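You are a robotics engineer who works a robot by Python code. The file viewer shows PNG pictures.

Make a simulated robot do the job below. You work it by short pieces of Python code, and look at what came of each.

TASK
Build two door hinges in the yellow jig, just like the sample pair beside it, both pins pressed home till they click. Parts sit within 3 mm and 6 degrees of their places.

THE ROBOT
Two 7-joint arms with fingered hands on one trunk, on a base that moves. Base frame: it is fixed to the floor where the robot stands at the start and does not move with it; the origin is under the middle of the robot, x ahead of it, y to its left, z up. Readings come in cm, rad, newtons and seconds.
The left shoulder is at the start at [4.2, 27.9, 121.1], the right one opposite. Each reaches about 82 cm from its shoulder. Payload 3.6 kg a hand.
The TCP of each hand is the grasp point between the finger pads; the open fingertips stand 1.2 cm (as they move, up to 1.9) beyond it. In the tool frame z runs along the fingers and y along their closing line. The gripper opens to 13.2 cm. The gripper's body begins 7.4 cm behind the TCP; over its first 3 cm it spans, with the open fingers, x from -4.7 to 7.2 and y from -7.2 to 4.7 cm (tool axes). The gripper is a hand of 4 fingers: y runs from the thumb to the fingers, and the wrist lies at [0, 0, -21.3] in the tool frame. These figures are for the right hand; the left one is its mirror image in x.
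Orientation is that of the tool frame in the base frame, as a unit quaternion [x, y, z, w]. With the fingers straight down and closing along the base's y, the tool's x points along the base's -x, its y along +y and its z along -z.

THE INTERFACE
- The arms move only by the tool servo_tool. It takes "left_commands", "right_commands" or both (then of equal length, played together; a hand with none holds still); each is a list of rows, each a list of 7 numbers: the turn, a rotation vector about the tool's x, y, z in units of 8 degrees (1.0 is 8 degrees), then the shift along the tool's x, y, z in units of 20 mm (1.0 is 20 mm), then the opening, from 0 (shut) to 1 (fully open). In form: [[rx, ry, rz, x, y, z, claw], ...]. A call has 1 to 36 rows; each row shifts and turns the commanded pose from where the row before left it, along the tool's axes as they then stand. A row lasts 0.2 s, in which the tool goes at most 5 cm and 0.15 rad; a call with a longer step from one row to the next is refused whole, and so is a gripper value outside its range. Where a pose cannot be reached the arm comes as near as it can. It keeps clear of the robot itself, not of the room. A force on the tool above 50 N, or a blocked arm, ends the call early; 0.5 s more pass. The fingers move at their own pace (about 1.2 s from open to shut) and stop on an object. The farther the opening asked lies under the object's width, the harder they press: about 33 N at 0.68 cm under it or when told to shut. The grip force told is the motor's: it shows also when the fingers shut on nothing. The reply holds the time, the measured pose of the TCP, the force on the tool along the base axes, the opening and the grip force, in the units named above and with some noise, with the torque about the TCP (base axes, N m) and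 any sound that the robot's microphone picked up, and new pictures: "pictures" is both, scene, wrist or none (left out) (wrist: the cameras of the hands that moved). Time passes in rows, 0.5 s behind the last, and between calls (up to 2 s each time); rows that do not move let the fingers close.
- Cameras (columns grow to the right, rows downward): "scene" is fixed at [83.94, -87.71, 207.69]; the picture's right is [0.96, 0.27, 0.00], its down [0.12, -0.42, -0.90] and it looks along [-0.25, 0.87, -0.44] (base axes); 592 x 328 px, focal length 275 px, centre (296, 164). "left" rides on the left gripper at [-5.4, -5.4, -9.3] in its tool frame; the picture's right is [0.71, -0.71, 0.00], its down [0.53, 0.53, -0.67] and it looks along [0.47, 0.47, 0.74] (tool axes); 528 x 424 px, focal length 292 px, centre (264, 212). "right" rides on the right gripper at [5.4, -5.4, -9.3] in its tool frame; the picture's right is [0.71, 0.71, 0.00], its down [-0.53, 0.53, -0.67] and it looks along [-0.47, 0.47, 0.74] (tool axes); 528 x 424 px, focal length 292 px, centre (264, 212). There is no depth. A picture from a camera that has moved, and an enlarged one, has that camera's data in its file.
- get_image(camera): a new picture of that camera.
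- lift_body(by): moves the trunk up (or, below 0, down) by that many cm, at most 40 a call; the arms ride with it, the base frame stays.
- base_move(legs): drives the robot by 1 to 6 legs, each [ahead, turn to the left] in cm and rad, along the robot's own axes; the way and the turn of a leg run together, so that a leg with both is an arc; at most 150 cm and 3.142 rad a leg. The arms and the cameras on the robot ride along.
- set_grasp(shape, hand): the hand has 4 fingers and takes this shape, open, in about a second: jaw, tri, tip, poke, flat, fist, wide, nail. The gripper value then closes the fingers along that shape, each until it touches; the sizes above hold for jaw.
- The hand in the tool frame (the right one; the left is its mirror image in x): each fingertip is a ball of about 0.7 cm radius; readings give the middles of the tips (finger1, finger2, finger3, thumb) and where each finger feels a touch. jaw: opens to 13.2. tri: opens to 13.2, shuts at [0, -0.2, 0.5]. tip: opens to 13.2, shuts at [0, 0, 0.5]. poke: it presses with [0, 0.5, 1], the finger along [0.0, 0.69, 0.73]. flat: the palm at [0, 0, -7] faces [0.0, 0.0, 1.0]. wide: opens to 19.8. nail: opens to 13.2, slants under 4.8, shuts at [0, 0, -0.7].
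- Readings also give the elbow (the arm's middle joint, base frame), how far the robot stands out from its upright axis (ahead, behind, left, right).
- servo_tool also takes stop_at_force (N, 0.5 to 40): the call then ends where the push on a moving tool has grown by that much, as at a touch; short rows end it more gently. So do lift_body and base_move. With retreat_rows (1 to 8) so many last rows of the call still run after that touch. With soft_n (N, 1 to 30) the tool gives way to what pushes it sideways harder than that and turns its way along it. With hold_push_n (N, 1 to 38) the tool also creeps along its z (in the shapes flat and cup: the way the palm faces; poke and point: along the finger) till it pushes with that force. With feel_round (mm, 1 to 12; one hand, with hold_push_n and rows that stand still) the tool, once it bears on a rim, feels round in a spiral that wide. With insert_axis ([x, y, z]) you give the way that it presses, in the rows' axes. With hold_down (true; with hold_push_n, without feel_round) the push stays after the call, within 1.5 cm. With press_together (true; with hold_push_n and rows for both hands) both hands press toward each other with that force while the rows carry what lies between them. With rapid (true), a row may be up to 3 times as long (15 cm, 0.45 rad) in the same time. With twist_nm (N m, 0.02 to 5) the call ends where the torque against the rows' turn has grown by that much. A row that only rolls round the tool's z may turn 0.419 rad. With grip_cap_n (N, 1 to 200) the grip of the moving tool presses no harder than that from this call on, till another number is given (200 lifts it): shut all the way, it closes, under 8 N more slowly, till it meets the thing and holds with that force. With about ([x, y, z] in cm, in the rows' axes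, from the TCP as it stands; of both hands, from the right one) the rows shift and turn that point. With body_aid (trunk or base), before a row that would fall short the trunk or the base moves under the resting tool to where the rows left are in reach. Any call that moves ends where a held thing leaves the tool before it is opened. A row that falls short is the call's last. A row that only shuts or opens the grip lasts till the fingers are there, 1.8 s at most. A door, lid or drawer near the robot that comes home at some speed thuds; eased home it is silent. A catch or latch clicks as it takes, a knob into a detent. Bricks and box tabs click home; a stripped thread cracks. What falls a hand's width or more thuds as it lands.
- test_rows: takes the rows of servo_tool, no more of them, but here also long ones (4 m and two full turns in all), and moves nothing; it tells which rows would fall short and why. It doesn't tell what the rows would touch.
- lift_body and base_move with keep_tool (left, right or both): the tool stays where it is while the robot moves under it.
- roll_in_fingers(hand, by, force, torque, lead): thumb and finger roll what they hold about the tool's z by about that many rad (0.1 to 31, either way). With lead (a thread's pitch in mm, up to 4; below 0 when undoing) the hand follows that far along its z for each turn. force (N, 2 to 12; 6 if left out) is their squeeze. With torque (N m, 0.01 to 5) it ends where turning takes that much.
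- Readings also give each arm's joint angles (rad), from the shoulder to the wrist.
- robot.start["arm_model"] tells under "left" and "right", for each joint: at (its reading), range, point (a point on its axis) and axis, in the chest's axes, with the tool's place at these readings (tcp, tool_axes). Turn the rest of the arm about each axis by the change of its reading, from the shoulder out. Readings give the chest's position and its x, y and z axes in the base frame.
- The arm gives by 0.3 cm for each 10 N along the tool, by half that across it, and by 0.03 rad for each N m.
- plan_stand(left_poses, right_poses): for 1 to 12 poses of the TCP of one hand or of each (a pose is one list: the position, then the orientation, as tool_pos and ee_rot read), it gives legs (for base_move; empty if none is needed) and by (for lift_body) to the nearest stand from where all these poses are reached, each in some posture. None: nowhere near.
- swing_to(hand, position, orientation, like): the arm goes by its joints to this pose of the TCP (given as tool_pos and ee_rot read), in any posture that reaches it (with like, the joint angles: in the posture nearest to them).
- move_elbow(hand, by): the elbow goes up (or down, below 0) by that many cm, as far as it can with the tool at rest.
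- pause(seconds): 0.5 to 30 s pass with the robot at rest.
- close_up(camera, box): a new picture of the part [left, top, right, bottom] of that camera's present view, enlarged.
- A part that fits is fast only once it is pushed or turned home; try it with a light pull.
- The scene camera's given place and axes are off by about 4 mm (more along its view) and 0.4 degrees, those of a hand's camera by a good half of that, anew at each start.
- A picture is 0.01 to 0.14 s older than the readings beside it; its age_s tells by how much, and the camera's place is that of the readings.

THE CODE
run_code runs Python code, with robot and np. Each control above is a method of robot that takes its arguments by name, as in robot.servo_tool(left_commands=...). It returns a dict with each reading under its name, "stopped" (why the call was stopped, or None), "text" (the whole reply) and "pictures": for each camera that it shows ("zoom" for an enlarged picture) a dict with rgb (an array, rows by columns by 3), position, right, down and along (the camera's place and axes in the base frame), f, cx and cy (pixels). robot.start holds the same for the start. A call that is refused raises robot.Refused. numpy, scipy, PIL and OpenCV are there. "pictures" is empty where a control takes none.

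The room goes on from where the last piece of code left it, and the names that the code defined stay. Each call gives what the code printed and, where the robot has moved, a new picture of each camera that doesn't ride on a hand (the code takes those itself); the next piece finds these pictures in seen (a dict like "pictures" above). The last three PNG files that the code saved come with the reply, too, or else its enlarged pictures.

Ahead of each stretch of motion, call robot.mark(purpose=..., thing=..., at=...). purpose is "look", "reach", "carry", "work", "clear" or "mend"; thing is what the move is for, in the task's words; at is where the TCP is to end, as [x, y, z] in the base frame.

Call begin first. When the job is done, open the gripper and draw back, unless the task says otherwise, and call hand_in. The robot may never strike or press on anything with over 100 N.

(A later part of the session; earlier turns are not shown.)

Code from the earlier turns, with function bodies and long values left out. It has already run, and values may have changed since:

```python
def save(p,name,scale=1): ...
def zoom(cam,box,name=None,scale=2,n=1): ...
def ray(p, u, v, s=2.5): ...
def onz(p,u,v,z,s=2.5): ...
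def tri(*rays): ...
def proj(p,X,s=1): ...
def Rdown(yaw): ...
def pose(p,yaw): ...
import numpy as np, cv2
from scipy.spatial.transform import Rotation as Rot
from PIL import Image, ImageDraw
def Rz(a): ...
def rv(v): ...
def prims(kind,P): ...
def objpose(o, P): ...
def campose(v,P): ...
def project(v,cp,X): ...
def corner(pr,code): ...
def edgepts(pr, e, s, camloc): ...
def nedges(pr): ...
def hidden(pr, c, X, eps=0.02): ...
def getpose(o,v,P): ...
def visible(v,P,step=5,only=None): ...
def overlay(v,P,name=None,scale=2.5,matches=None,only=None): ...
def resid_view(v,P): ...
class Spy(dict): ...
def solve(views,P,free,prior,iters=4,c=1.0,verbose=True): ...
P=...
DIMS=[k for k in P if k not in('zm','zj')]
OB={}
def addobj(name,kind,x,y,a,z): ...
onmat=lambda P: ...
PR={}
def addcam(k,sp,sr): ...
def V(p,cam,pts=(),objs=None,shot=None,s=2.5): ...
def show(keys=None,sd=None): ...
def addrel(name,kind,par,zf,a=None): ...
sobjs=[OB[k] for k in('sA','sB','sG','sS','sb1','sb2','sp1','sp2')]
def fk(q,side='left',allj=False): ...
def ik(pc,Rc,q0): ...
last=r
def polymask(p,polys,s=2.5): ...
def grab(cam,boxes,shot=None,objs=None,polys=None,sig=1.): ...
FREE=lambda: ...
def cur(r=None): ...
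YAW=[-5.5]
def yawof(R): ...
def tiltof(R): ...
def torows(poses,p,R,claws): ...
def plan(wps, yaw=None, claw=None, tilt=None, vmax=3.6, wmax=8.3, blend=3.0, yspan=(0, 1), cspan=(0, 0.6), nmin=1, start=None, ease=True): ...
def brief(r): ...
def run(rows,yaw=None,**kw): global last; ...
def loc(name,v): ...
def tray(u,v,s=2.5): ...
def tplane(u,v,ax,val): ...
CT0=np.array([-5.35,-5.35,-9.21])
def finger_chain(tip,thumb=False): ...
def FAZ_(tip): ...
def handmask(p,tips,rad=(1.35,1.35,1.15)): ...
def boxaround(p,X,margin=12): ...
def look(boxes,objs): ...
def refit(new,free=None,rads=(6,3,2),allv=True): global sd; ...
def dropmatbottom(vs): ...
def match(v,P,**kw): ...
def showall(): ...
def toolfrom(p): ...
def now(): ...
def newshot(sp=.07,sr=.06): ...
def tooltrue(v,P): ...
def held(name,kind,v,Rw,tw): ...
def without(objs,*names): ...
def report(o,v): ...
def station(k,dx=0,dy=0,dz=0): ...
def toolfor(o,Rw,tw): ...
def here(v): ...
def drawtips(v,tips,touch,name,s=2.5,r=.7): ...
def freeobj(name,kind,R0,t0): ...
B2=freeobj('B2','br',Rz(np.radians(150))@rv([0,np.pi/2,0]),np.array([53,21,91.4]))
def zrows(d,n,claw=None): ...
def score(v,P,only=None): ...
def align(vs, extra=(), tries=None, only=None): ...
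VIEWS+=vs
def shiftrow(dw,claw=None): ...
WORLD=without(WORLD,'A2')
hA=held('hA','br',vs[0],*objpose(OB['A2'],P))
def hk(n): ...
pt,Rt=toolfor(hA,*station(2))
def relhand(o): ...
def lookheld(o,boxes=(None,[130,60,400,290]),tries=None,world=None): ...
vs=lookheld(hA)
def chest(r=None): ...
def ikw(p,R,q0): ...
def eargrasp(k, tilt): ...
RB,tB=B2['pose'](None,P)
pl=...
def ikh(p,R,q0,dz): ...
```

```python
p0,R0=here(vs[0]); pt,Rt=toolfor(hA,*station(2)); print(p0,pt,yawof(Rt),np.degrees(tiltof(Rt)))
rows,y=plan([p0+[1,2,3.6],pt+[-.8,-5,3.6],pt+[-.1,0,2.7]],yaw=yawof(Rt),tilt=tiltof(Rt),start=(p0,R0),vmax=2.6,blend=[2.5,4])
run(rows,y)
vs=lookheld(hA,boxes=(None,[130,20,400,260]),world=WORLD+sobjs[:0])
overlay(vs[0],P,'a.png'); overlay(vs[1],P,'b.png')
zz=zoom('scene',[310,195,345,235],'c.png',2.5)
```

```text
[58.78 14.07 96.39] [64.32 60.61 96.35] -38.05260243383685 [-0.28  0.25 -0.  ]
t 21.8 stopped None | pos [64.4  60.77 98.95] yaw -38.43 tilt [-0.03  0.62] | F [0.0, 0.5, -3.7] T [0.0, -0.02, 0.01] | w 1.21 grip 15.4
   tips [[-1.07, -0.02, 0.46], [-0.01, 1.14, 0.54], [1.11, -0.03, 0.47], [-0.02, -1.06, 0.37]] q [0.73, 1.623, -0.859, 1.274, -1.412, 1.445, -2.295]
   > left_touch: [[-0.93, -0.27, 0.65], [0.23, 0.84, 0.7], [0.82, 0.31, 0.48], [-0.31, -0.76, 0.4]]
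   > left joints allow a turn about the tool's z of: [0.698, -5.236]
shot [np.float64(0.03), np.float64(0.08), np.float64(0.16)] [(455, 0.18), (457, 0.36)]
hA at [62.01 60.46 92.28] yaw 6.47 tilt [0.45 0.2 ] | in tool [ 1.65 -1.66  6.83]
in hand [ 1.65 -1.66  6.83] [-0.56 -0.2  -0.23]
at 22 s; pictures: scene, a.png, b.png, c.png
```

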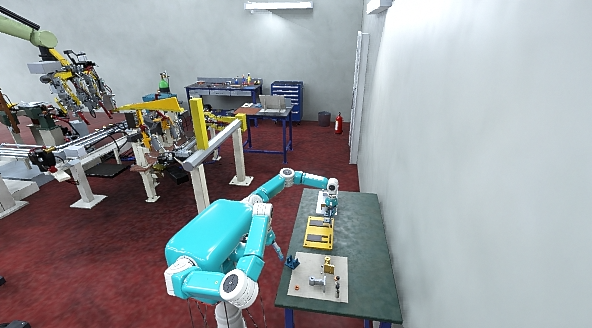

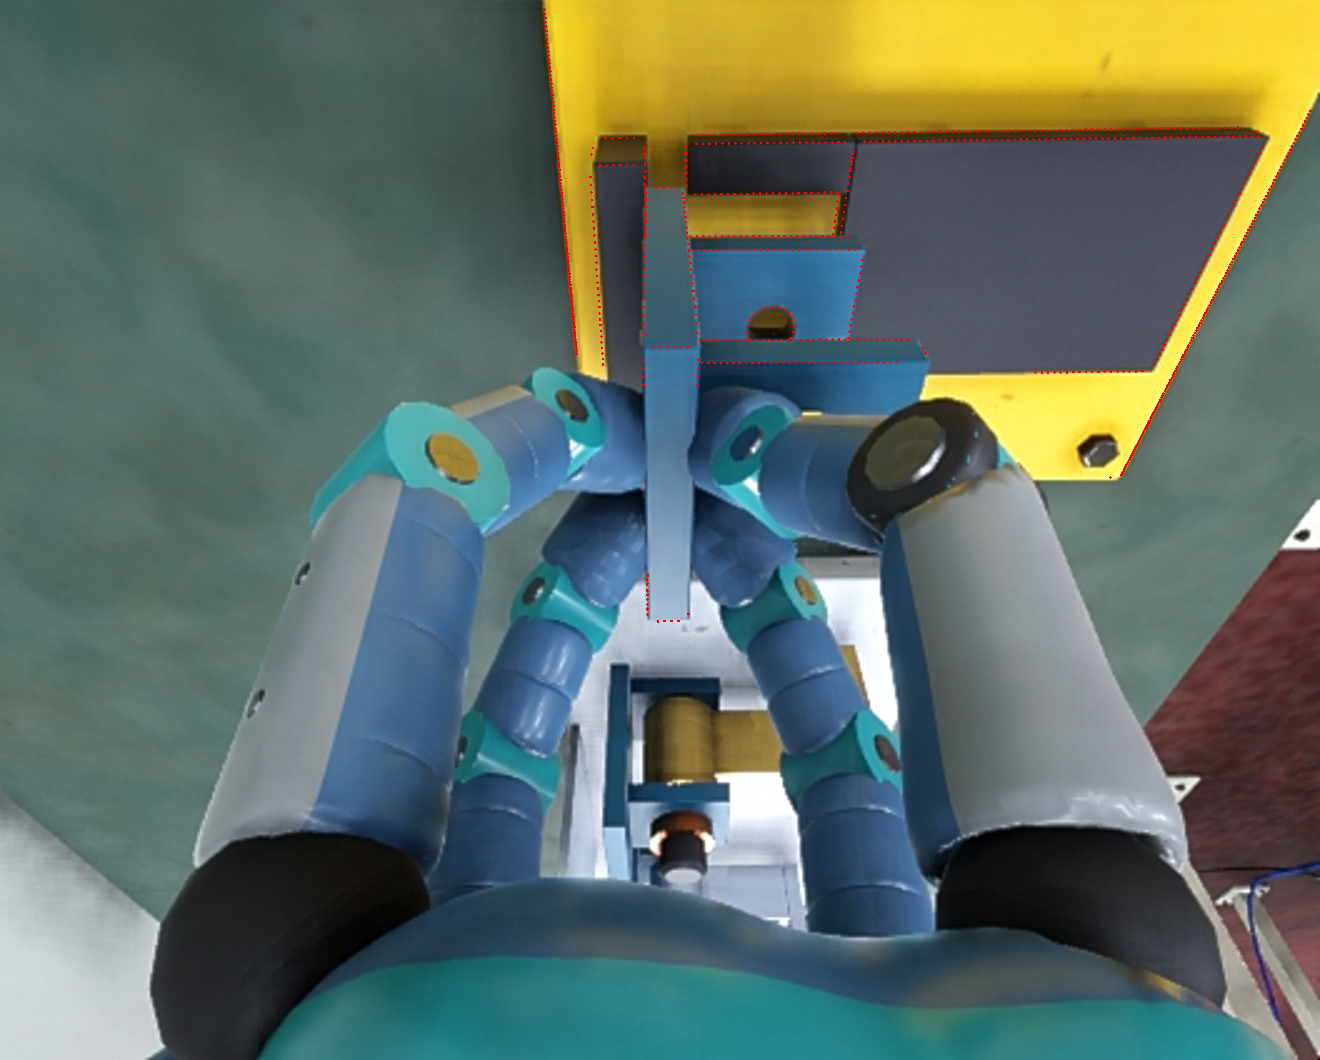

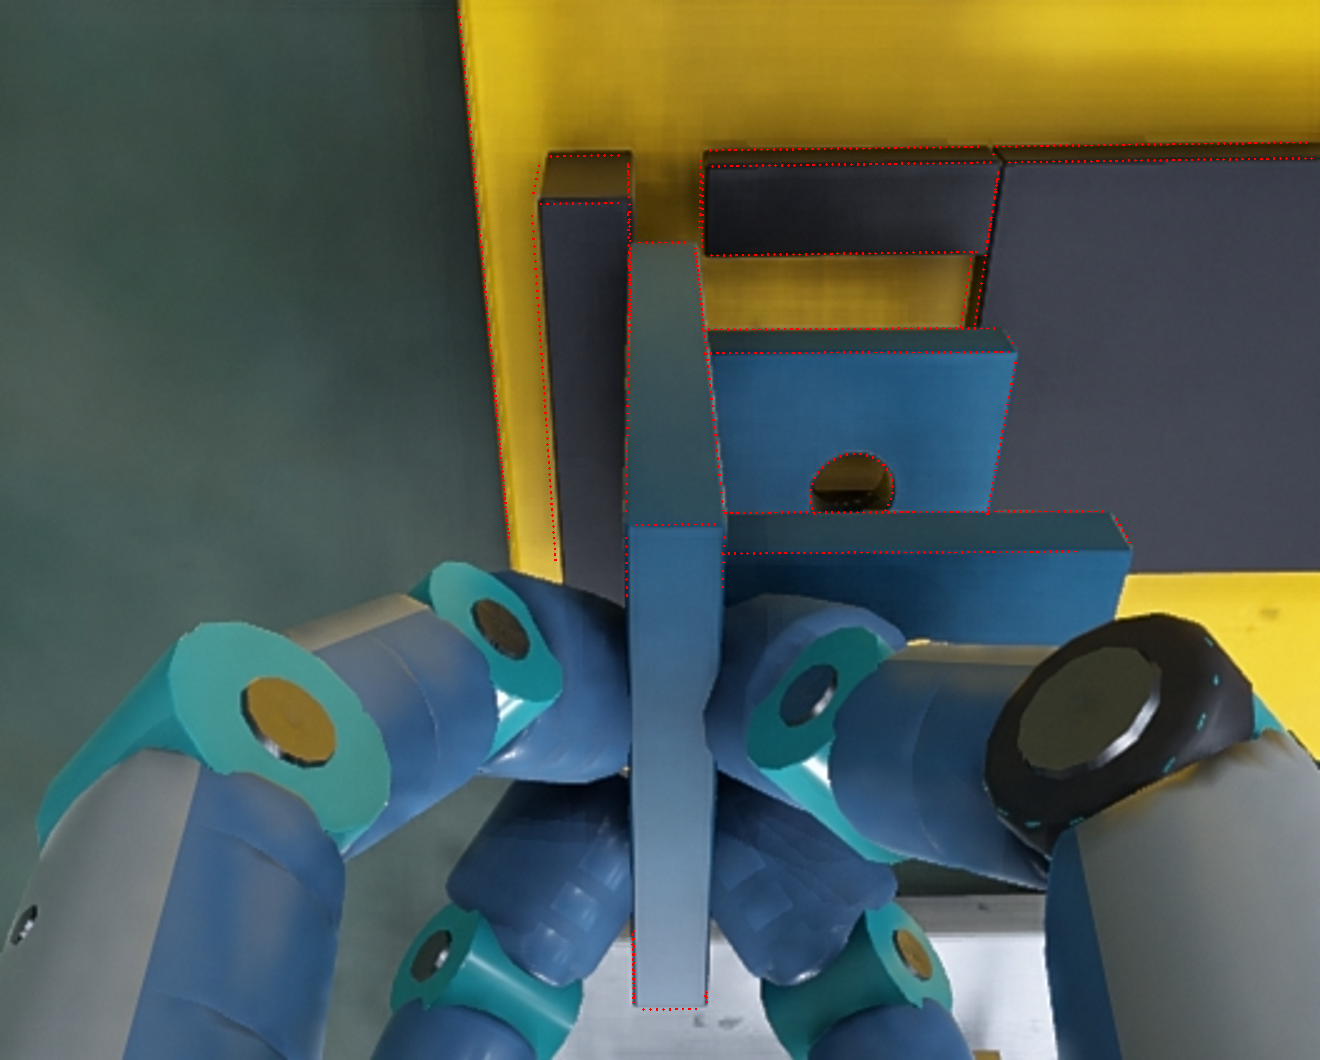

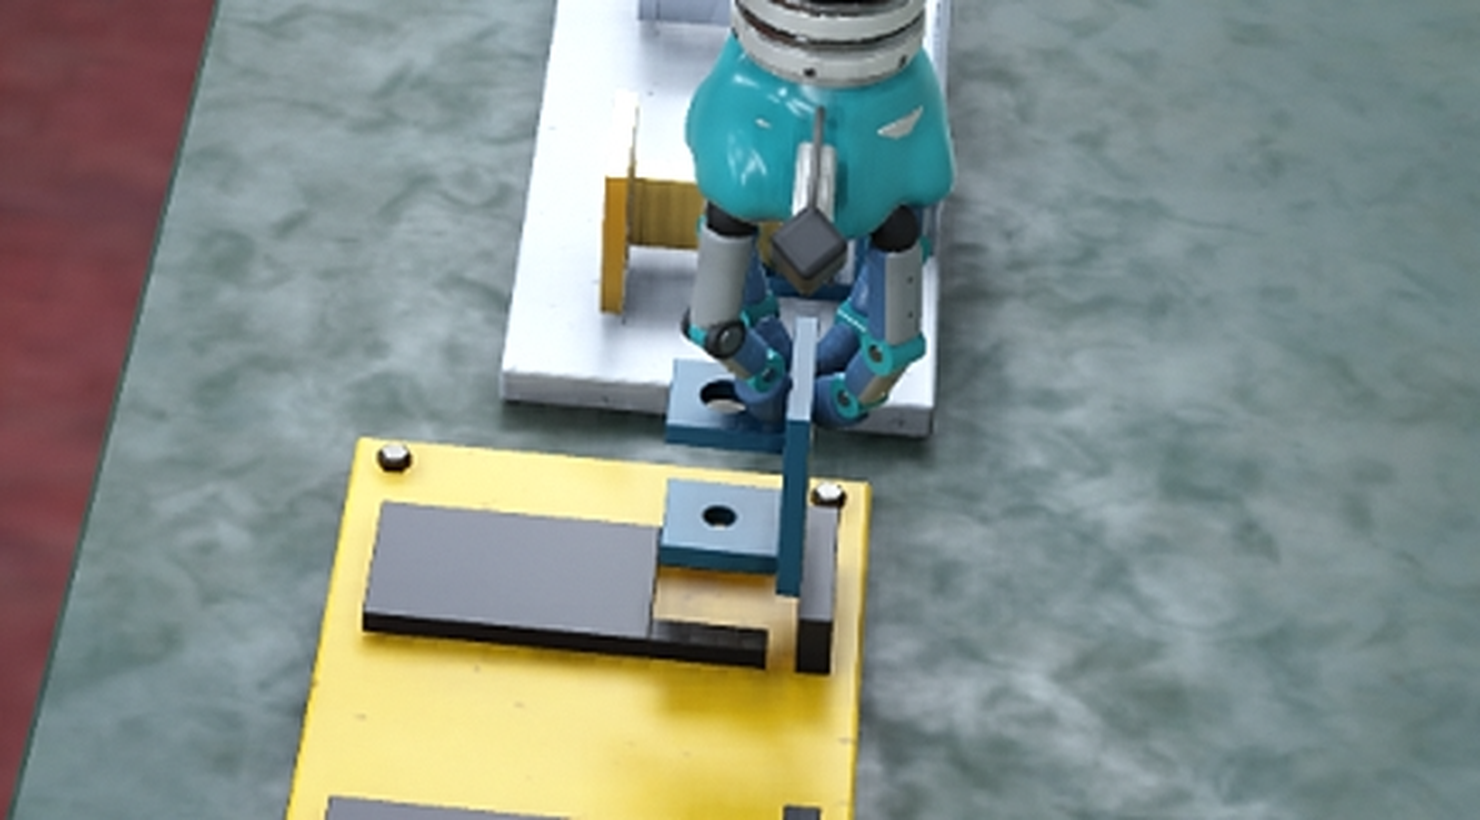

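```python
for v in VIEWS:
    if v['cam']!='left': v['sig']=2.
v3=grab('left',[[225,40,355,145]],vs[0]['shot'],WORLD+[hA]); v3[0]['mask']=handmask(v3[0]['p'],last['left_fingertips'])
vs+=v3; refit(vs,rads=(4,2.5,2)); VIEWS+=vs
show([k for k in DIMS if k[0]=='j']+['ef','ep','pt','ew','et','eh','zj','jig.x','jig.y','jig.a']+['left.%d'%i for i in range(6)])
def injig(o,v,k):
    R,t=getpose(o,v,P); Rs,ts=station(k); Rr=Rs.T@R; a=np.arctan2(Rr[1,0],Rr[0,0])
    print(o['name'],'off station',k,Rs.T@(t-ts),'yaw %.2f'%np.degrees(a),'tilt',np.degrees(Rot.from_matrix(Rr@Rz(a).T).as_rotvec())[:2])
injig(hA,vs[0],2)
overlay(v3[0],P,'a.png')
zz=zoom('left',[205,240,345,380],'b.png',2.5)
```

```text
[(453, 0.18), (452, 0.26), (701, 0.29)]
jw=17.38, jl=29.90, jt=1.21, jy1=7.54, jy2=22.54, jx0=1.27, jx1=10.57, jx2=14.34, jpw=2.97, jph=0.76, jri=1.85, jx3=15.33, jx4=16.48, jsw=2.93, jsh=2.13, ef=1.79, ep=2.02, pt=0.76, ew=1.78, et=0.78, eh=5.59, zj=89.58, jig.x=52.32, jig.y=36.28, jig.a=6.95, left.0=-0.12, left.1=-0.03, left.2=-0.05, left.3=0.07, left.4=-0.01, left.5=0.11
hA off station 2 [0.1  0.13 2.83] yaw -0.46 tilt [ 0.41 -0.09]
at 22 s; pictures: a.png, b.png
```

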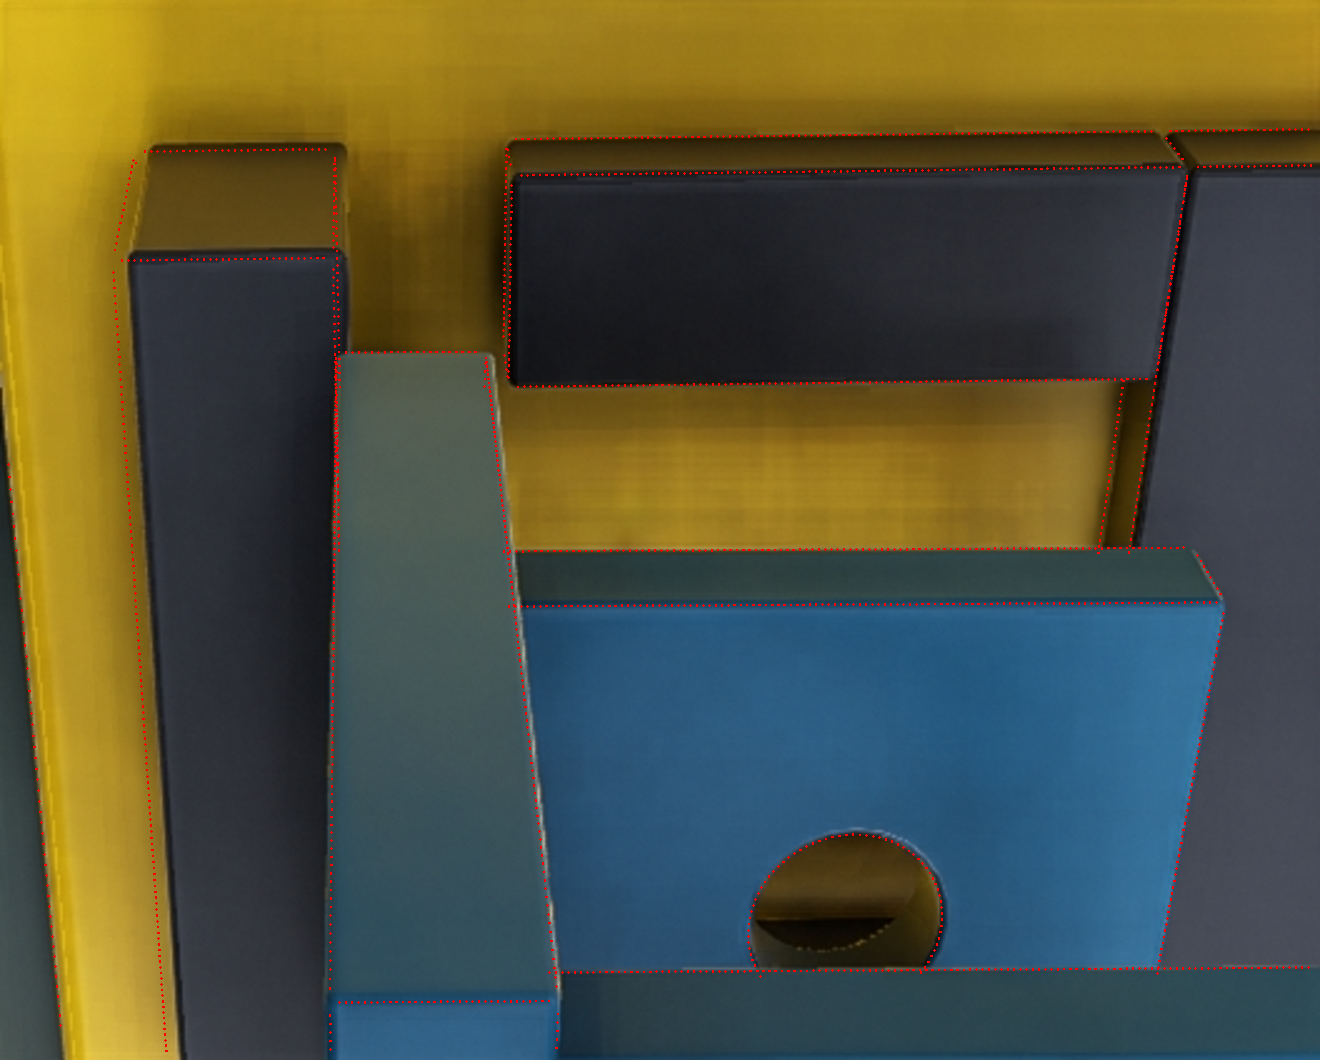

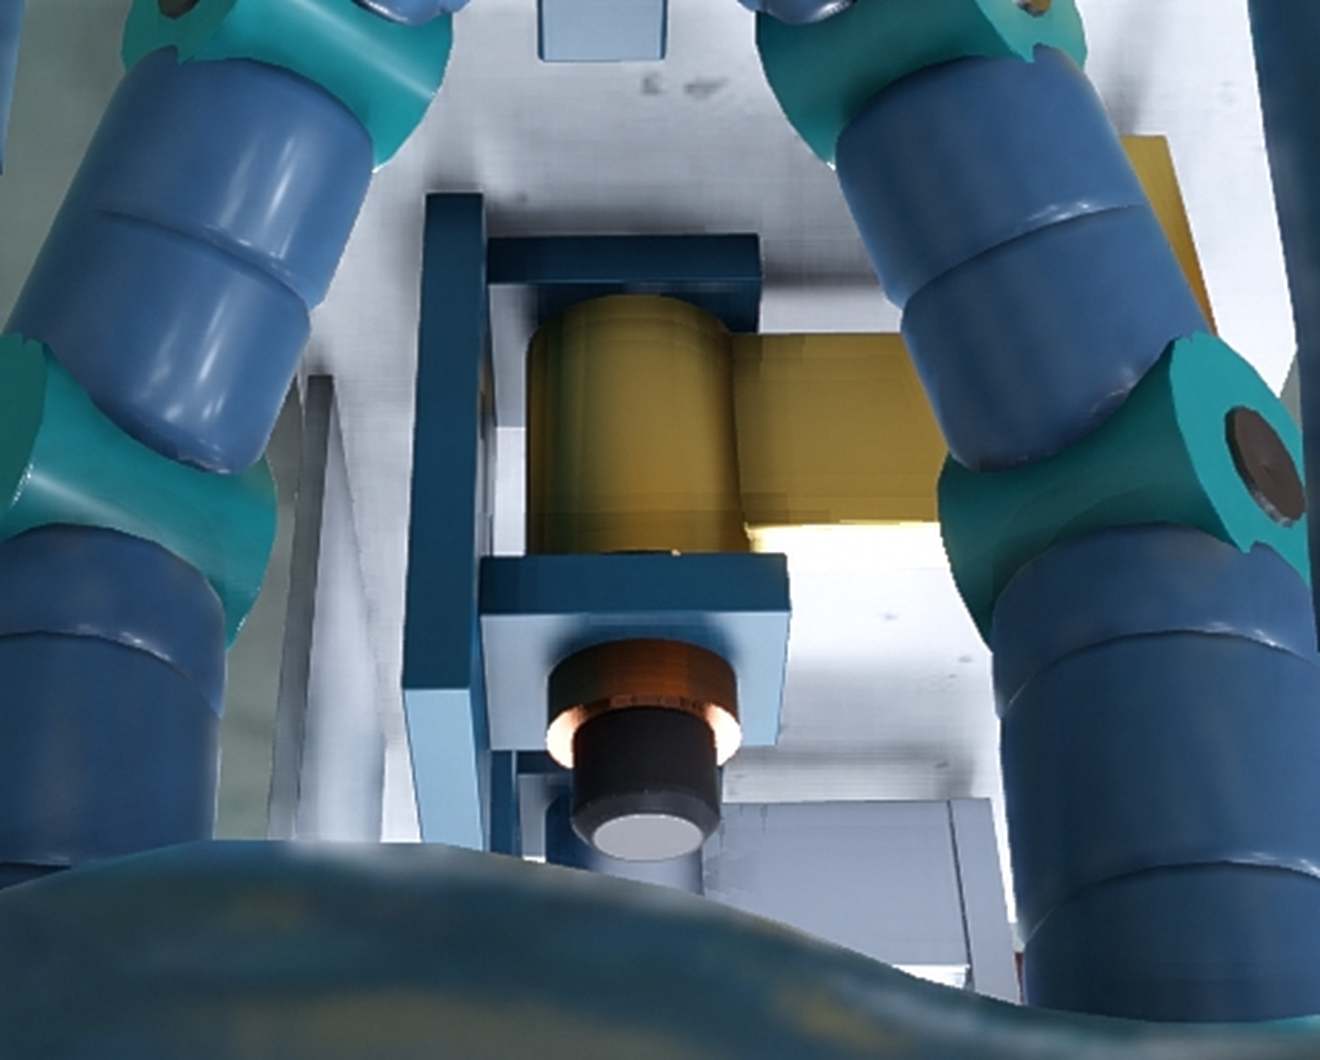

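```python
ks=['jx3','jx4','jx2','jsw']
for rad in(8,4,2):
    for v in vs: v['M']=match(v,P,rad=rad,step=6)
    solve(vs,P,ks,PR,iters=2,c=rad/3,verbose=False)
show(ks)
for k in ks: PR[k]=(P[k],.002)
injig(hA,vs[0],2)
def goto_obj(o,v,Rw,tw,via=(),**kw):
    p0,R0=here(v); pt,Rt=toolfor(o,Rw,tw)
    return plan([pt+np.array(w) for w in via]+[pt],yaw=yawof(Rt),tilt=tiltof(Rt),start=(p0,R0),**kw)
rows,y=goto_obj(hA,vs[0],*station(2,dx=-.05,dz=1.0),via=[[-.05,0,1.5]],vmax=.5,ease=False,blend=.1,yspan=(0,.2))
run(rows,y,stop_at_force=3)
vs=lookheld(hA,boxes=(None,[130,20,400,260],[225,60,355,165])); injig(hA,vs[0],2)
overlay(vs[2],P,'a.png');
```

```text
jx3=15.27, jx4=16.40, jx2=14.34, jsw=2.98
hA off station 2 [0.13 0.13 2.83] yaw -0.46 tilt [ 0.41 -0.09]
t 23.1 stopped None | pos [64.34 60.7  97.27] yaw -37.92 tilt [-0.47  0.4 ] | F [-0.5, -0.4, -4.1] T [-0.02, -0.02, -0.01] | w 1.22 grip 16.0
   tips [[-1.07, -0.02, 0.46], [-0.01, 1.14, 0.54], [1.11, -0.03, 0.47], [-0.02, -1.06, 0.37]] q [0.698, 1.609, -0.866, 1.274, -1.408, 1.401, -2.29]
   > left_touch: [[-0.95, -0.35, 0.59], [0.31, 0.92, 0.6], [0.77, 0.28, 0.5], [-0.31, -0.81, 0.39]]
   > left joints allow a turn about the tool's z of: [0.698, -5.236]
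shot [np.float64(0.07), np.float64(0.07), np.float64(-0.07)] [(490, 0.14), (474, 0.25), (758, 0.42)]
hA at [61.97 60.13 90.65] yaw 6.86 tilt [-0.09 -0.25] | in tool [ 1.61 -1.71  6.67]
in hand [ 1.61 -1.71  6.67] [-0.67 -0.42 -0.04]
hA off station 2 [ 0.04 -0.04  1.07] yaw -0.09 tilt [-0.12 -0.23]
at 23 s; pictures: scene, a.png
```

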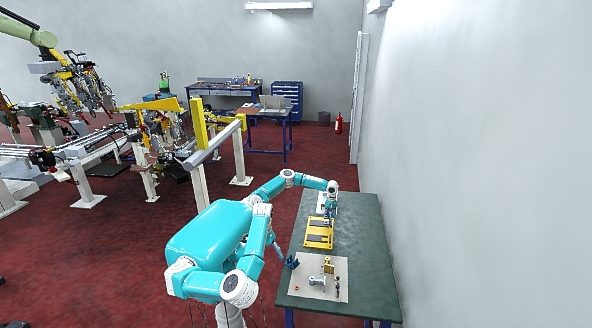

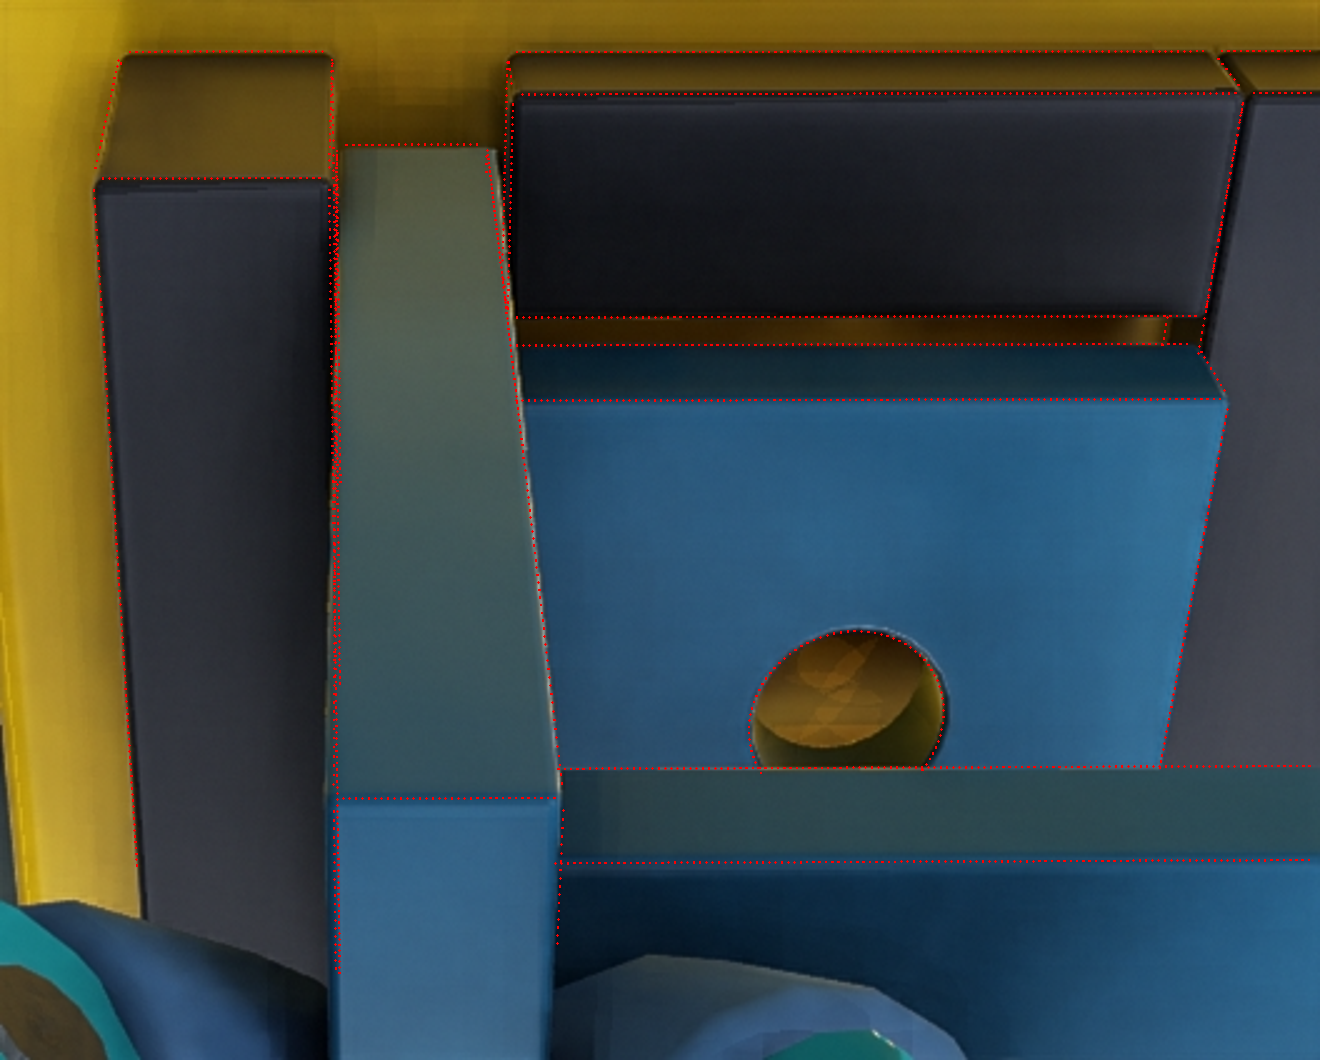

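```python
for i,(m,s) in enumerate([(1.66,.03),(-1.66,.03),(6.85,.005)]): PR['hA.%d'%i]=(m,s); P['hA.%d'%i]=m
refit(vs,rads=(4,2)); VIEWS+=vs
show([k for k in DIMS if k[0]=='j']+['ef','ep','pt','ew','pw','ph','et','eh','r1','r2','zm','zj']+['left.%d'%i for i in range(6)])
print(relhand(hA)); injig(hA,vs[0],2); injig(hA,VIEWS[-4],2)
overlay(vs[2],P,'a.png');
```

```text
[(489, 0.13), (464, 0.24), (776, 0.52)]
jw=17.37, jl=29.88, jt=1.21, jy1=7.55, jy2=22.54, jx0=1.26, jx1=10.56, jx2=14.34, jpw=2.98, jph=0.74, jri=1.85, jx3=15.27, jx4=16.40, jsw=2.98, jsh=2.11, ef=1.79, ep=2.02, pt=0.76, ew=1.78, pw=2.79, ph=6.97, et=0.77, eh=5.58, r1=0.84, r2=0.53, zm=88.60, zj=89.43, left.0=-0.13, left.1=-0.11, left.2=0.09, left.3=0.08, left.4=-0.02, left.5=0.12
(array([ 1.65, -1.67,  6.85]), array([-0.72, -0.26, -0.1 ]))
hA off station 2 [ 0.04 -0.02  1.04] yaw -0.01 tilt [ 0.04 -0.14]
hA off station 2 [0.13 0.12 2.86] yaw -0.57 tilt [ 0.47 -0.06]
at 23 s; pictures: a.png
```

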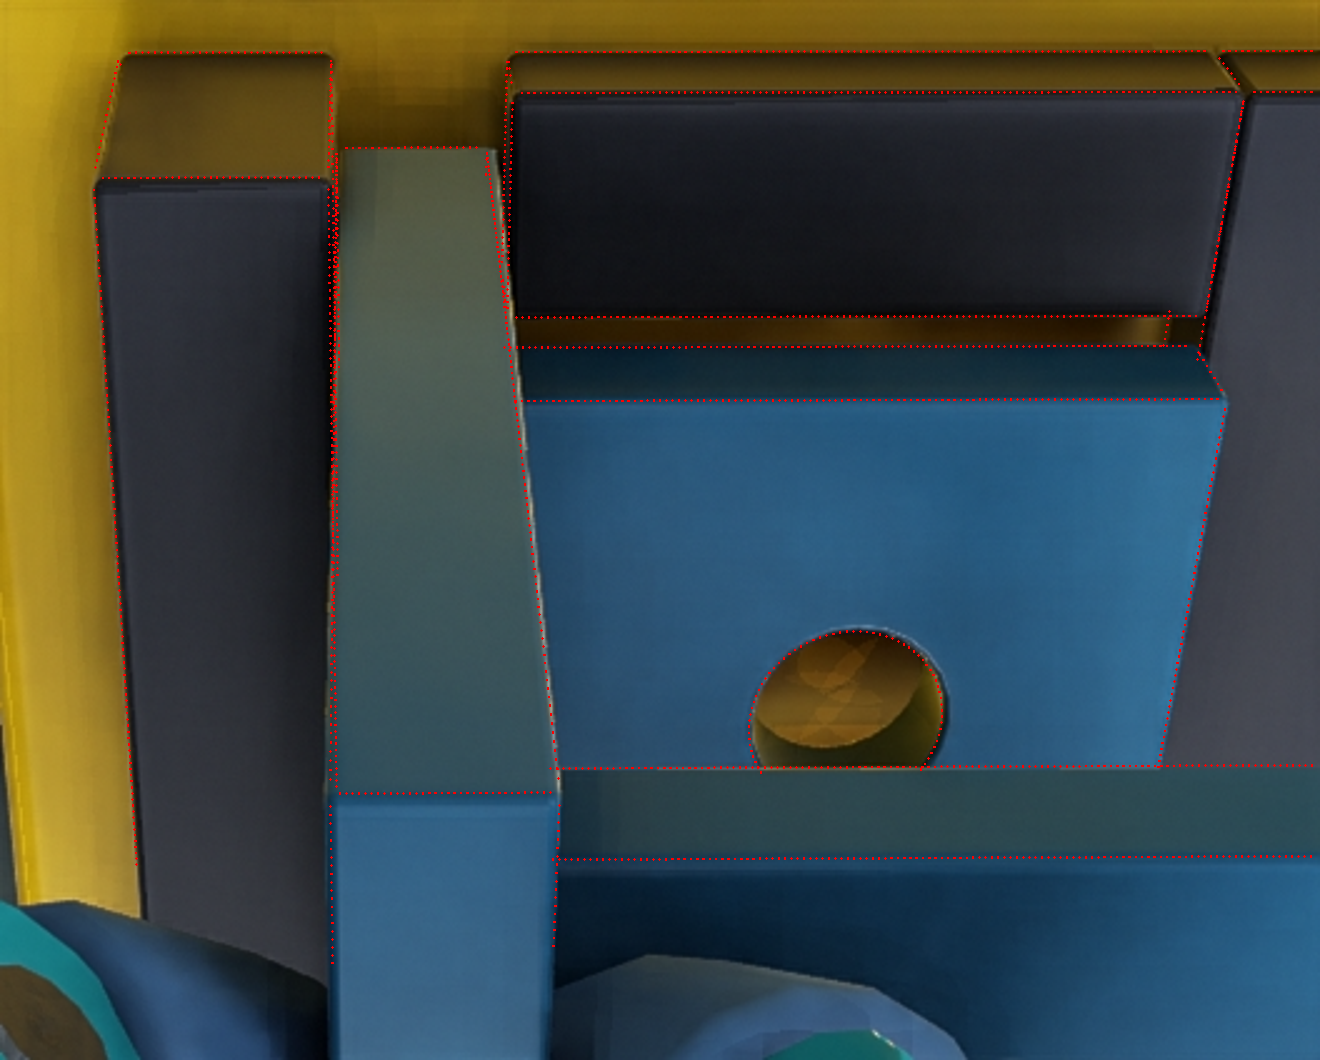

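```python
run([shiftrow([-.03,.01,-.2])]+zrows(.6,3)+zrows(.45,4),stop_at_force=4)
vs=lookheld(hA,boxes=(None,[130,20,400,260],[225,60,355,165])); injig(hA,vs[0],2)
overlay(vs[1],P,'a.png');
```

```text
t 25.4 stopped stopped in row 8 (left hand): the force on the tool changed by as much as was asked; the commanded pose now lies on the row's line, as far along as the tool got | pos [64.19 60.6  96.19] yaw -38.07 tilt [-0.36  0.37] | F [-1.3, 0.1, -1.6] T [0.0, -0.02, -0.04] | w 1.21 grip 15.0
   tips [[-1.07, -0.02, 0.46], [-0.01, 1.14, 0.54], [1.11, -0.03, 0.47], [-0.02, -1.06, 0.37]] q [0.684, 1.599, -0.869, 1.272, -1.412, 1.382, -2.29]
   > left_touch: [[-0.84, -0.35, 0.58], [0.3, 0.8, 0.54], [0.82, 0.26, 0.65], [-0.3, -0.82, 0.39]]
   > left joints allow a turn about the tool's z of: [0.698, -5.236]
   > stopped in row 8 (left hand): the force on the tool changed by as much as was asked; the commanded pose now lies on the row's line, as far along as the tool got
shot [np.float64(0.04), np.float64(0.04), np.float64(-0.12)] [(468, 0.15), (454, 0.27), (739, 0.49)]
hA at [61.91 60.16 89.47] yaw 6.90 tilt [ 0.19 -0.04] | in tool [ 1.71 -1.65  6.91]
in hand [ 1.71 -1.65  6.91] [-0.77 -0.12 -0.1 ]
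hA off station 2 [-0.04 -0.02  0.04] yaw -0.01 tilt [ 0.18 -0.06]
at 25 s; pictures: scene, a.png
```

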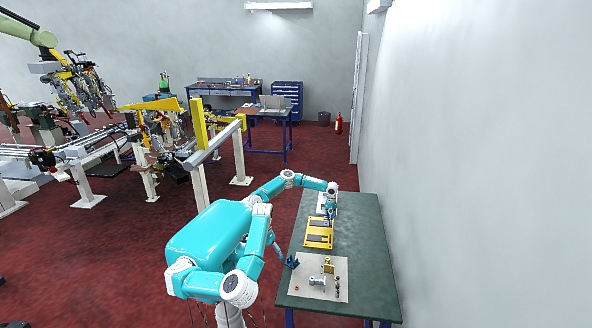

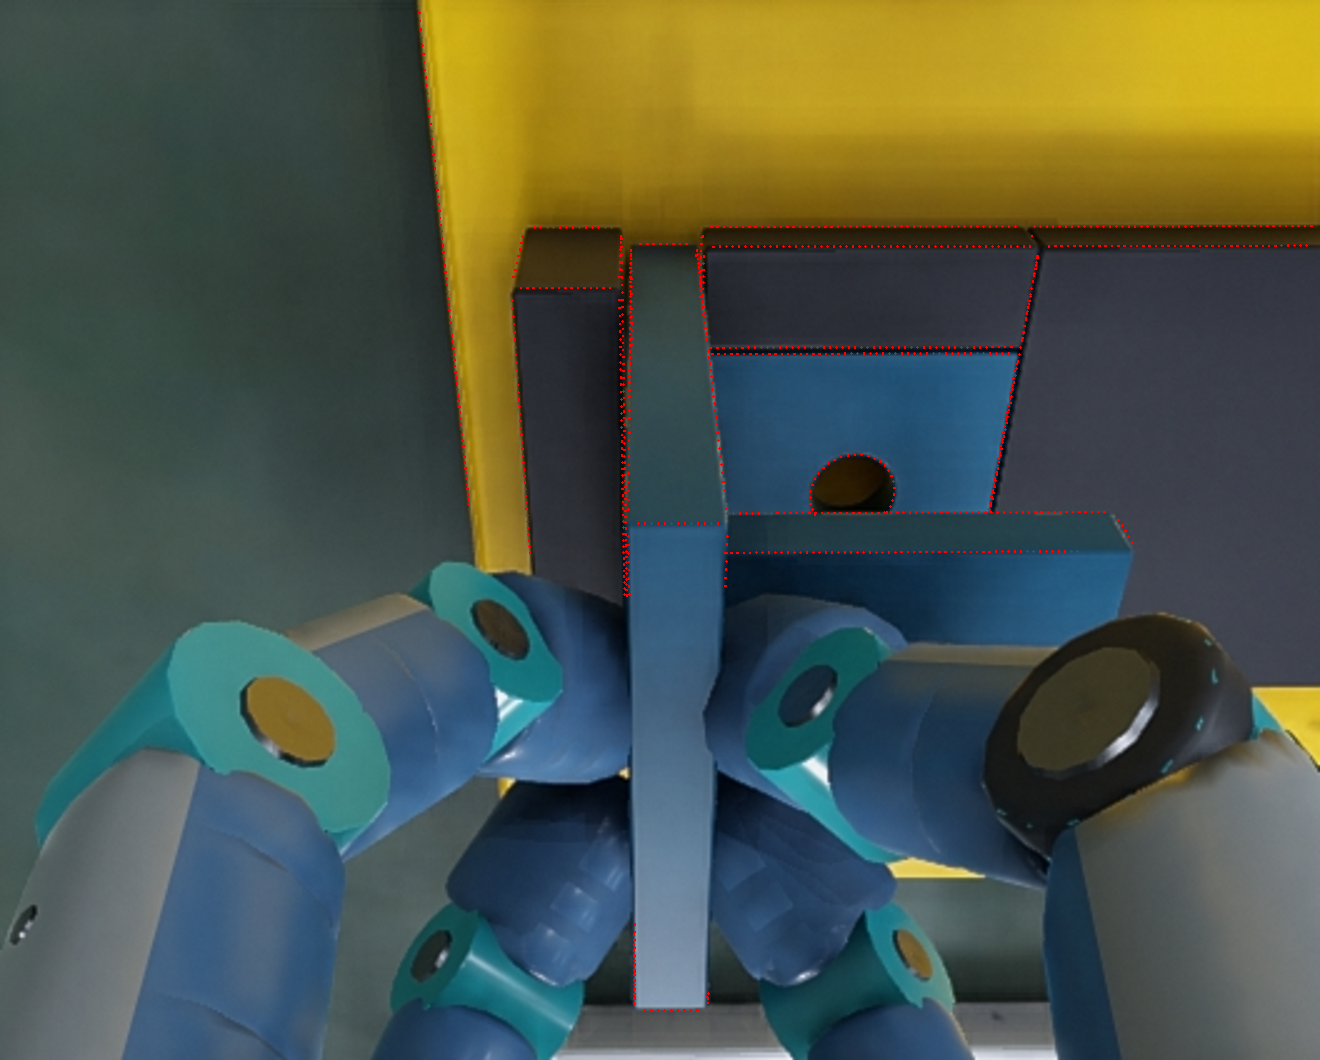

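```python
RA,tA=getpose(hA,vs[0],P)
addobj('A3','br',tA[0],tA[1],np.degrees(np.arctan2(RA[1,0],RA[0,0])),lambda P:P['zj'])
WORLD=WORLD+[OB['A3']]
robot.mark(purpose='clear',thing='bracket in the left station',at=[64.2,60.6,108.2])
run([[0,0,0,0,0,0,3.2/13.2]])
vs=look([None,[130,20,400,260]],WORLD); align(vs,['A3.x','A3.y','A3.a']); VIEWS+=vs; injig(OB['A3'],vs[0],2)
last=robot.lift_body(by=12); brief(last); print(last['chest position'],last['chest axes'],last['right_tool_pos'])
vs=look([None,[130,0,400,200]],WORLD); align(vs); VIEWS+=vs
overlay(vs[0],P,'a.png');
```

```text
t 26.9 stopped None | pos [64.23 60.53 96.09] yaw -37.81 tilt [-0.47  0.4 ] | F [2.7, 1.1, 0.6] T [0.0, -0.04, 0.01] | w 3.07 grip 0.0
   tips [[-1.16, 0.0, -0.03], [-0.02, 1.07, 0.03], [1.29, 0.0, 0.1], [0.08, -1.51, 0.09]] q [0.682, 1.597, -0.871, 1.272, -1.412, 1.381, -2.29]
   > left_mean force: [-0.07, 0.1, 0.62]
   > left_touch: [[-0.83, -0.41, 0.0], [0.45, 0.81, 0.32], [1.03, 0.37, 0.07], [-0.48, -1.05, 0.08]]
   > left joints allow a turn about the tool's z of: [0.698, -5.236]
shot [np.float64(-0.02), np.float64(-0.07), np.float64(0.03)] [(435, 0.16), (479, 0.31)]
A3 off station 2 [-0.08 -0.03  0.  ] yaw -0.03 tilt [0. 0.]
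t 28.9 stopped None | pos [ 64.28  60.58 108.  ] yaw -37.81 tilt [-0.43  0.51] | F [0.5, 0.1, -0.1] T [0.02, 0.01, 0.02] | w 3.15 grip 0.1
   tips [[-2.28, -0.03, 0.53], [0.02, 2.32, 0.48], [2.32, -0.01, 0.52], [-0.07, -2.24, 0.53]] q [0.616, 1.562, -0.757, 1.257, -1.466, 1.428, -2.286]
[19.19, -0.63, 132.33] [[0.9953, -0.0963, -0.0024], [0.0963, 0.9954, -0.0001], [0.0025, -0.0001, 1.0]] [47.17, -7.41, 134.5]
shot [np.float64(-0.01), np.float64(0.04), np.float64(-0.17)] [(319, 0.22), (510, 0.32)]
at 29 s; pictures: scene, a.png
```

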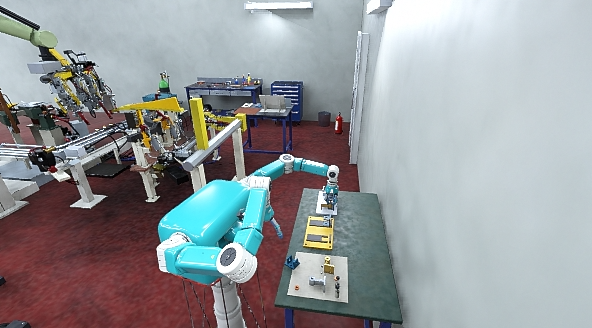

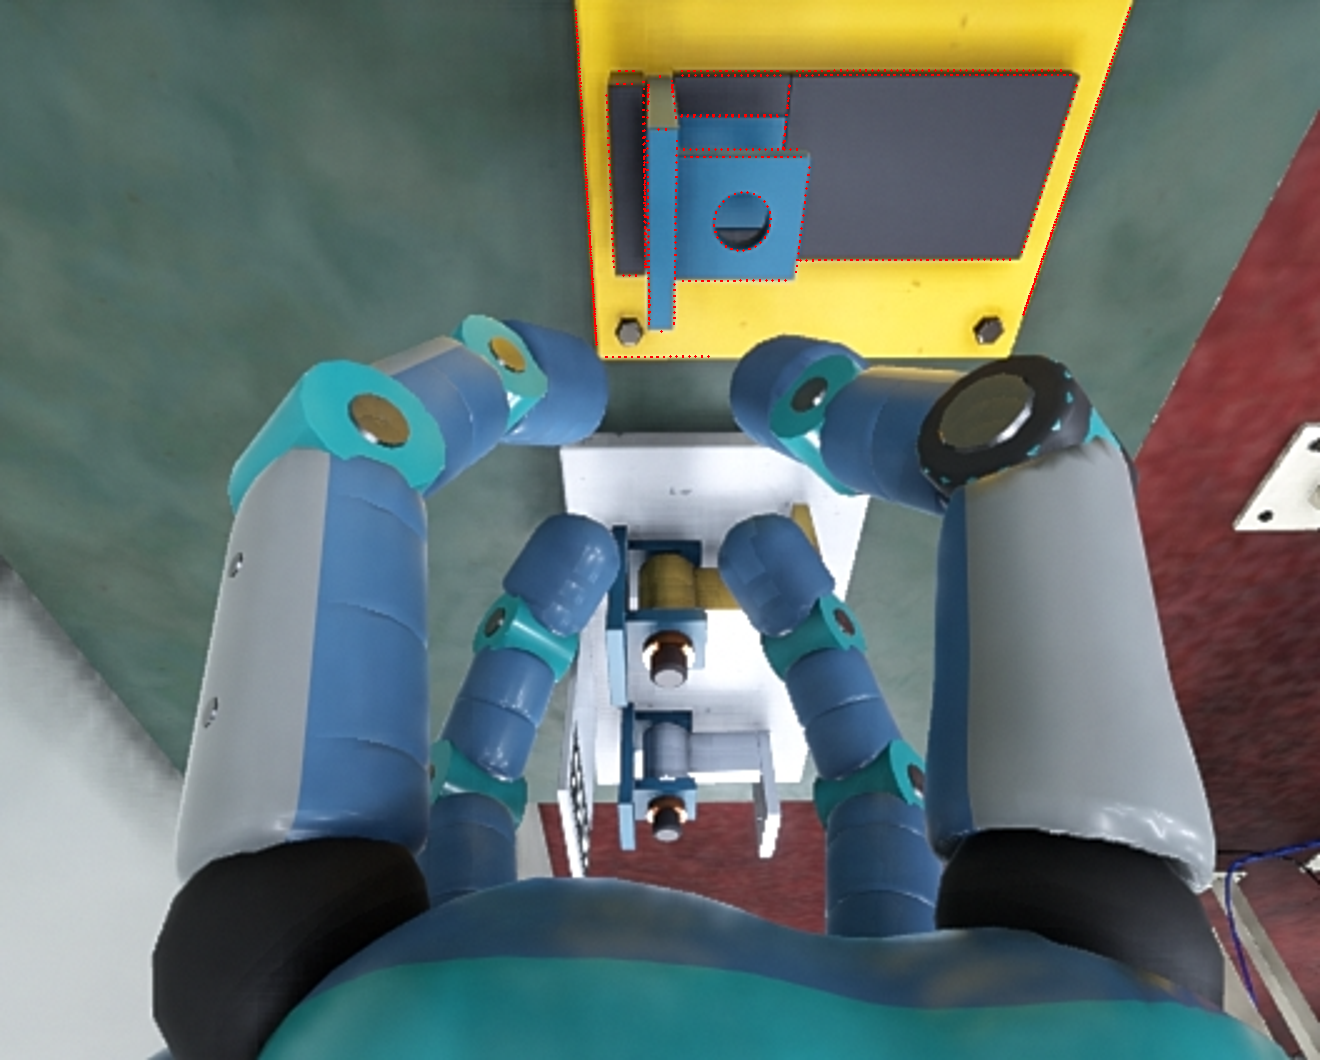

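```python
save(VIEWS[-3]['p'],'a.png',2)
zz=zoom('left',[205,200,345,355],None); im=Image.fromarray(zz['rgb']).rotate(180).resize((1320,1060),Image.BICUBIC); im.save('b.png')
solve(VIEWS,P,FREE(),PR,iters=2,c=.5,verbose=False); injig(OB['A3'],vs[0],2)
RB,tB=B2['pose'](None,P); G=eargrasp(3,6.5)
gl=np.array([.8,0,P['eh']-P['et']/2]); gBp=RB@(gl-G[:,2]*.5)+tB; RgB=Rot.from_matrix(RB@G); YAW[0]=-150; print(gBp,yawof(RgB),np.degrees(tiltof(RgB))); yB=yawof(RgB); tlB=tiltof(RgB); YAW[0]=-38
zax=RgB.apply([0,0,1])
rows,y=plan([gBp-zax*14+[2,3,0],gBp-zax*4.6],yaw=yB,tilt=tlB,start=here(vs[0]),yspan=(0,.88),blend=5)
print(len(rows),robot.test_rows(left_commands=rows)['text'])
```

```text
A3 off station 2 [-0.07 -0.03  0.  ] yaw -0.23 tilt [0. 0.]
[47.91 22.26 91.  ] -159.89992687744964 [ -2.07 -12.28  -0.  ]
19 left hand would fall short: row 13, 14, 15, 16 (row 13: joint 4 at its end (1 is at the shoulder); short by 1.4 cm and 0.07 rad; another posture of the arm reaches the last pose; with body_aid the robot looks for a place from which the rows are in reach)
left fingertips at the last pose, as now bent (base frame): [[44.9, 21.7, 94.6], [47.8, 20.3, 95.3], [49.1, 23.3, 95.5], [46.3, 24.7, 94.8]]
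at 29 s; pictures: scene, a.png, b.png
```

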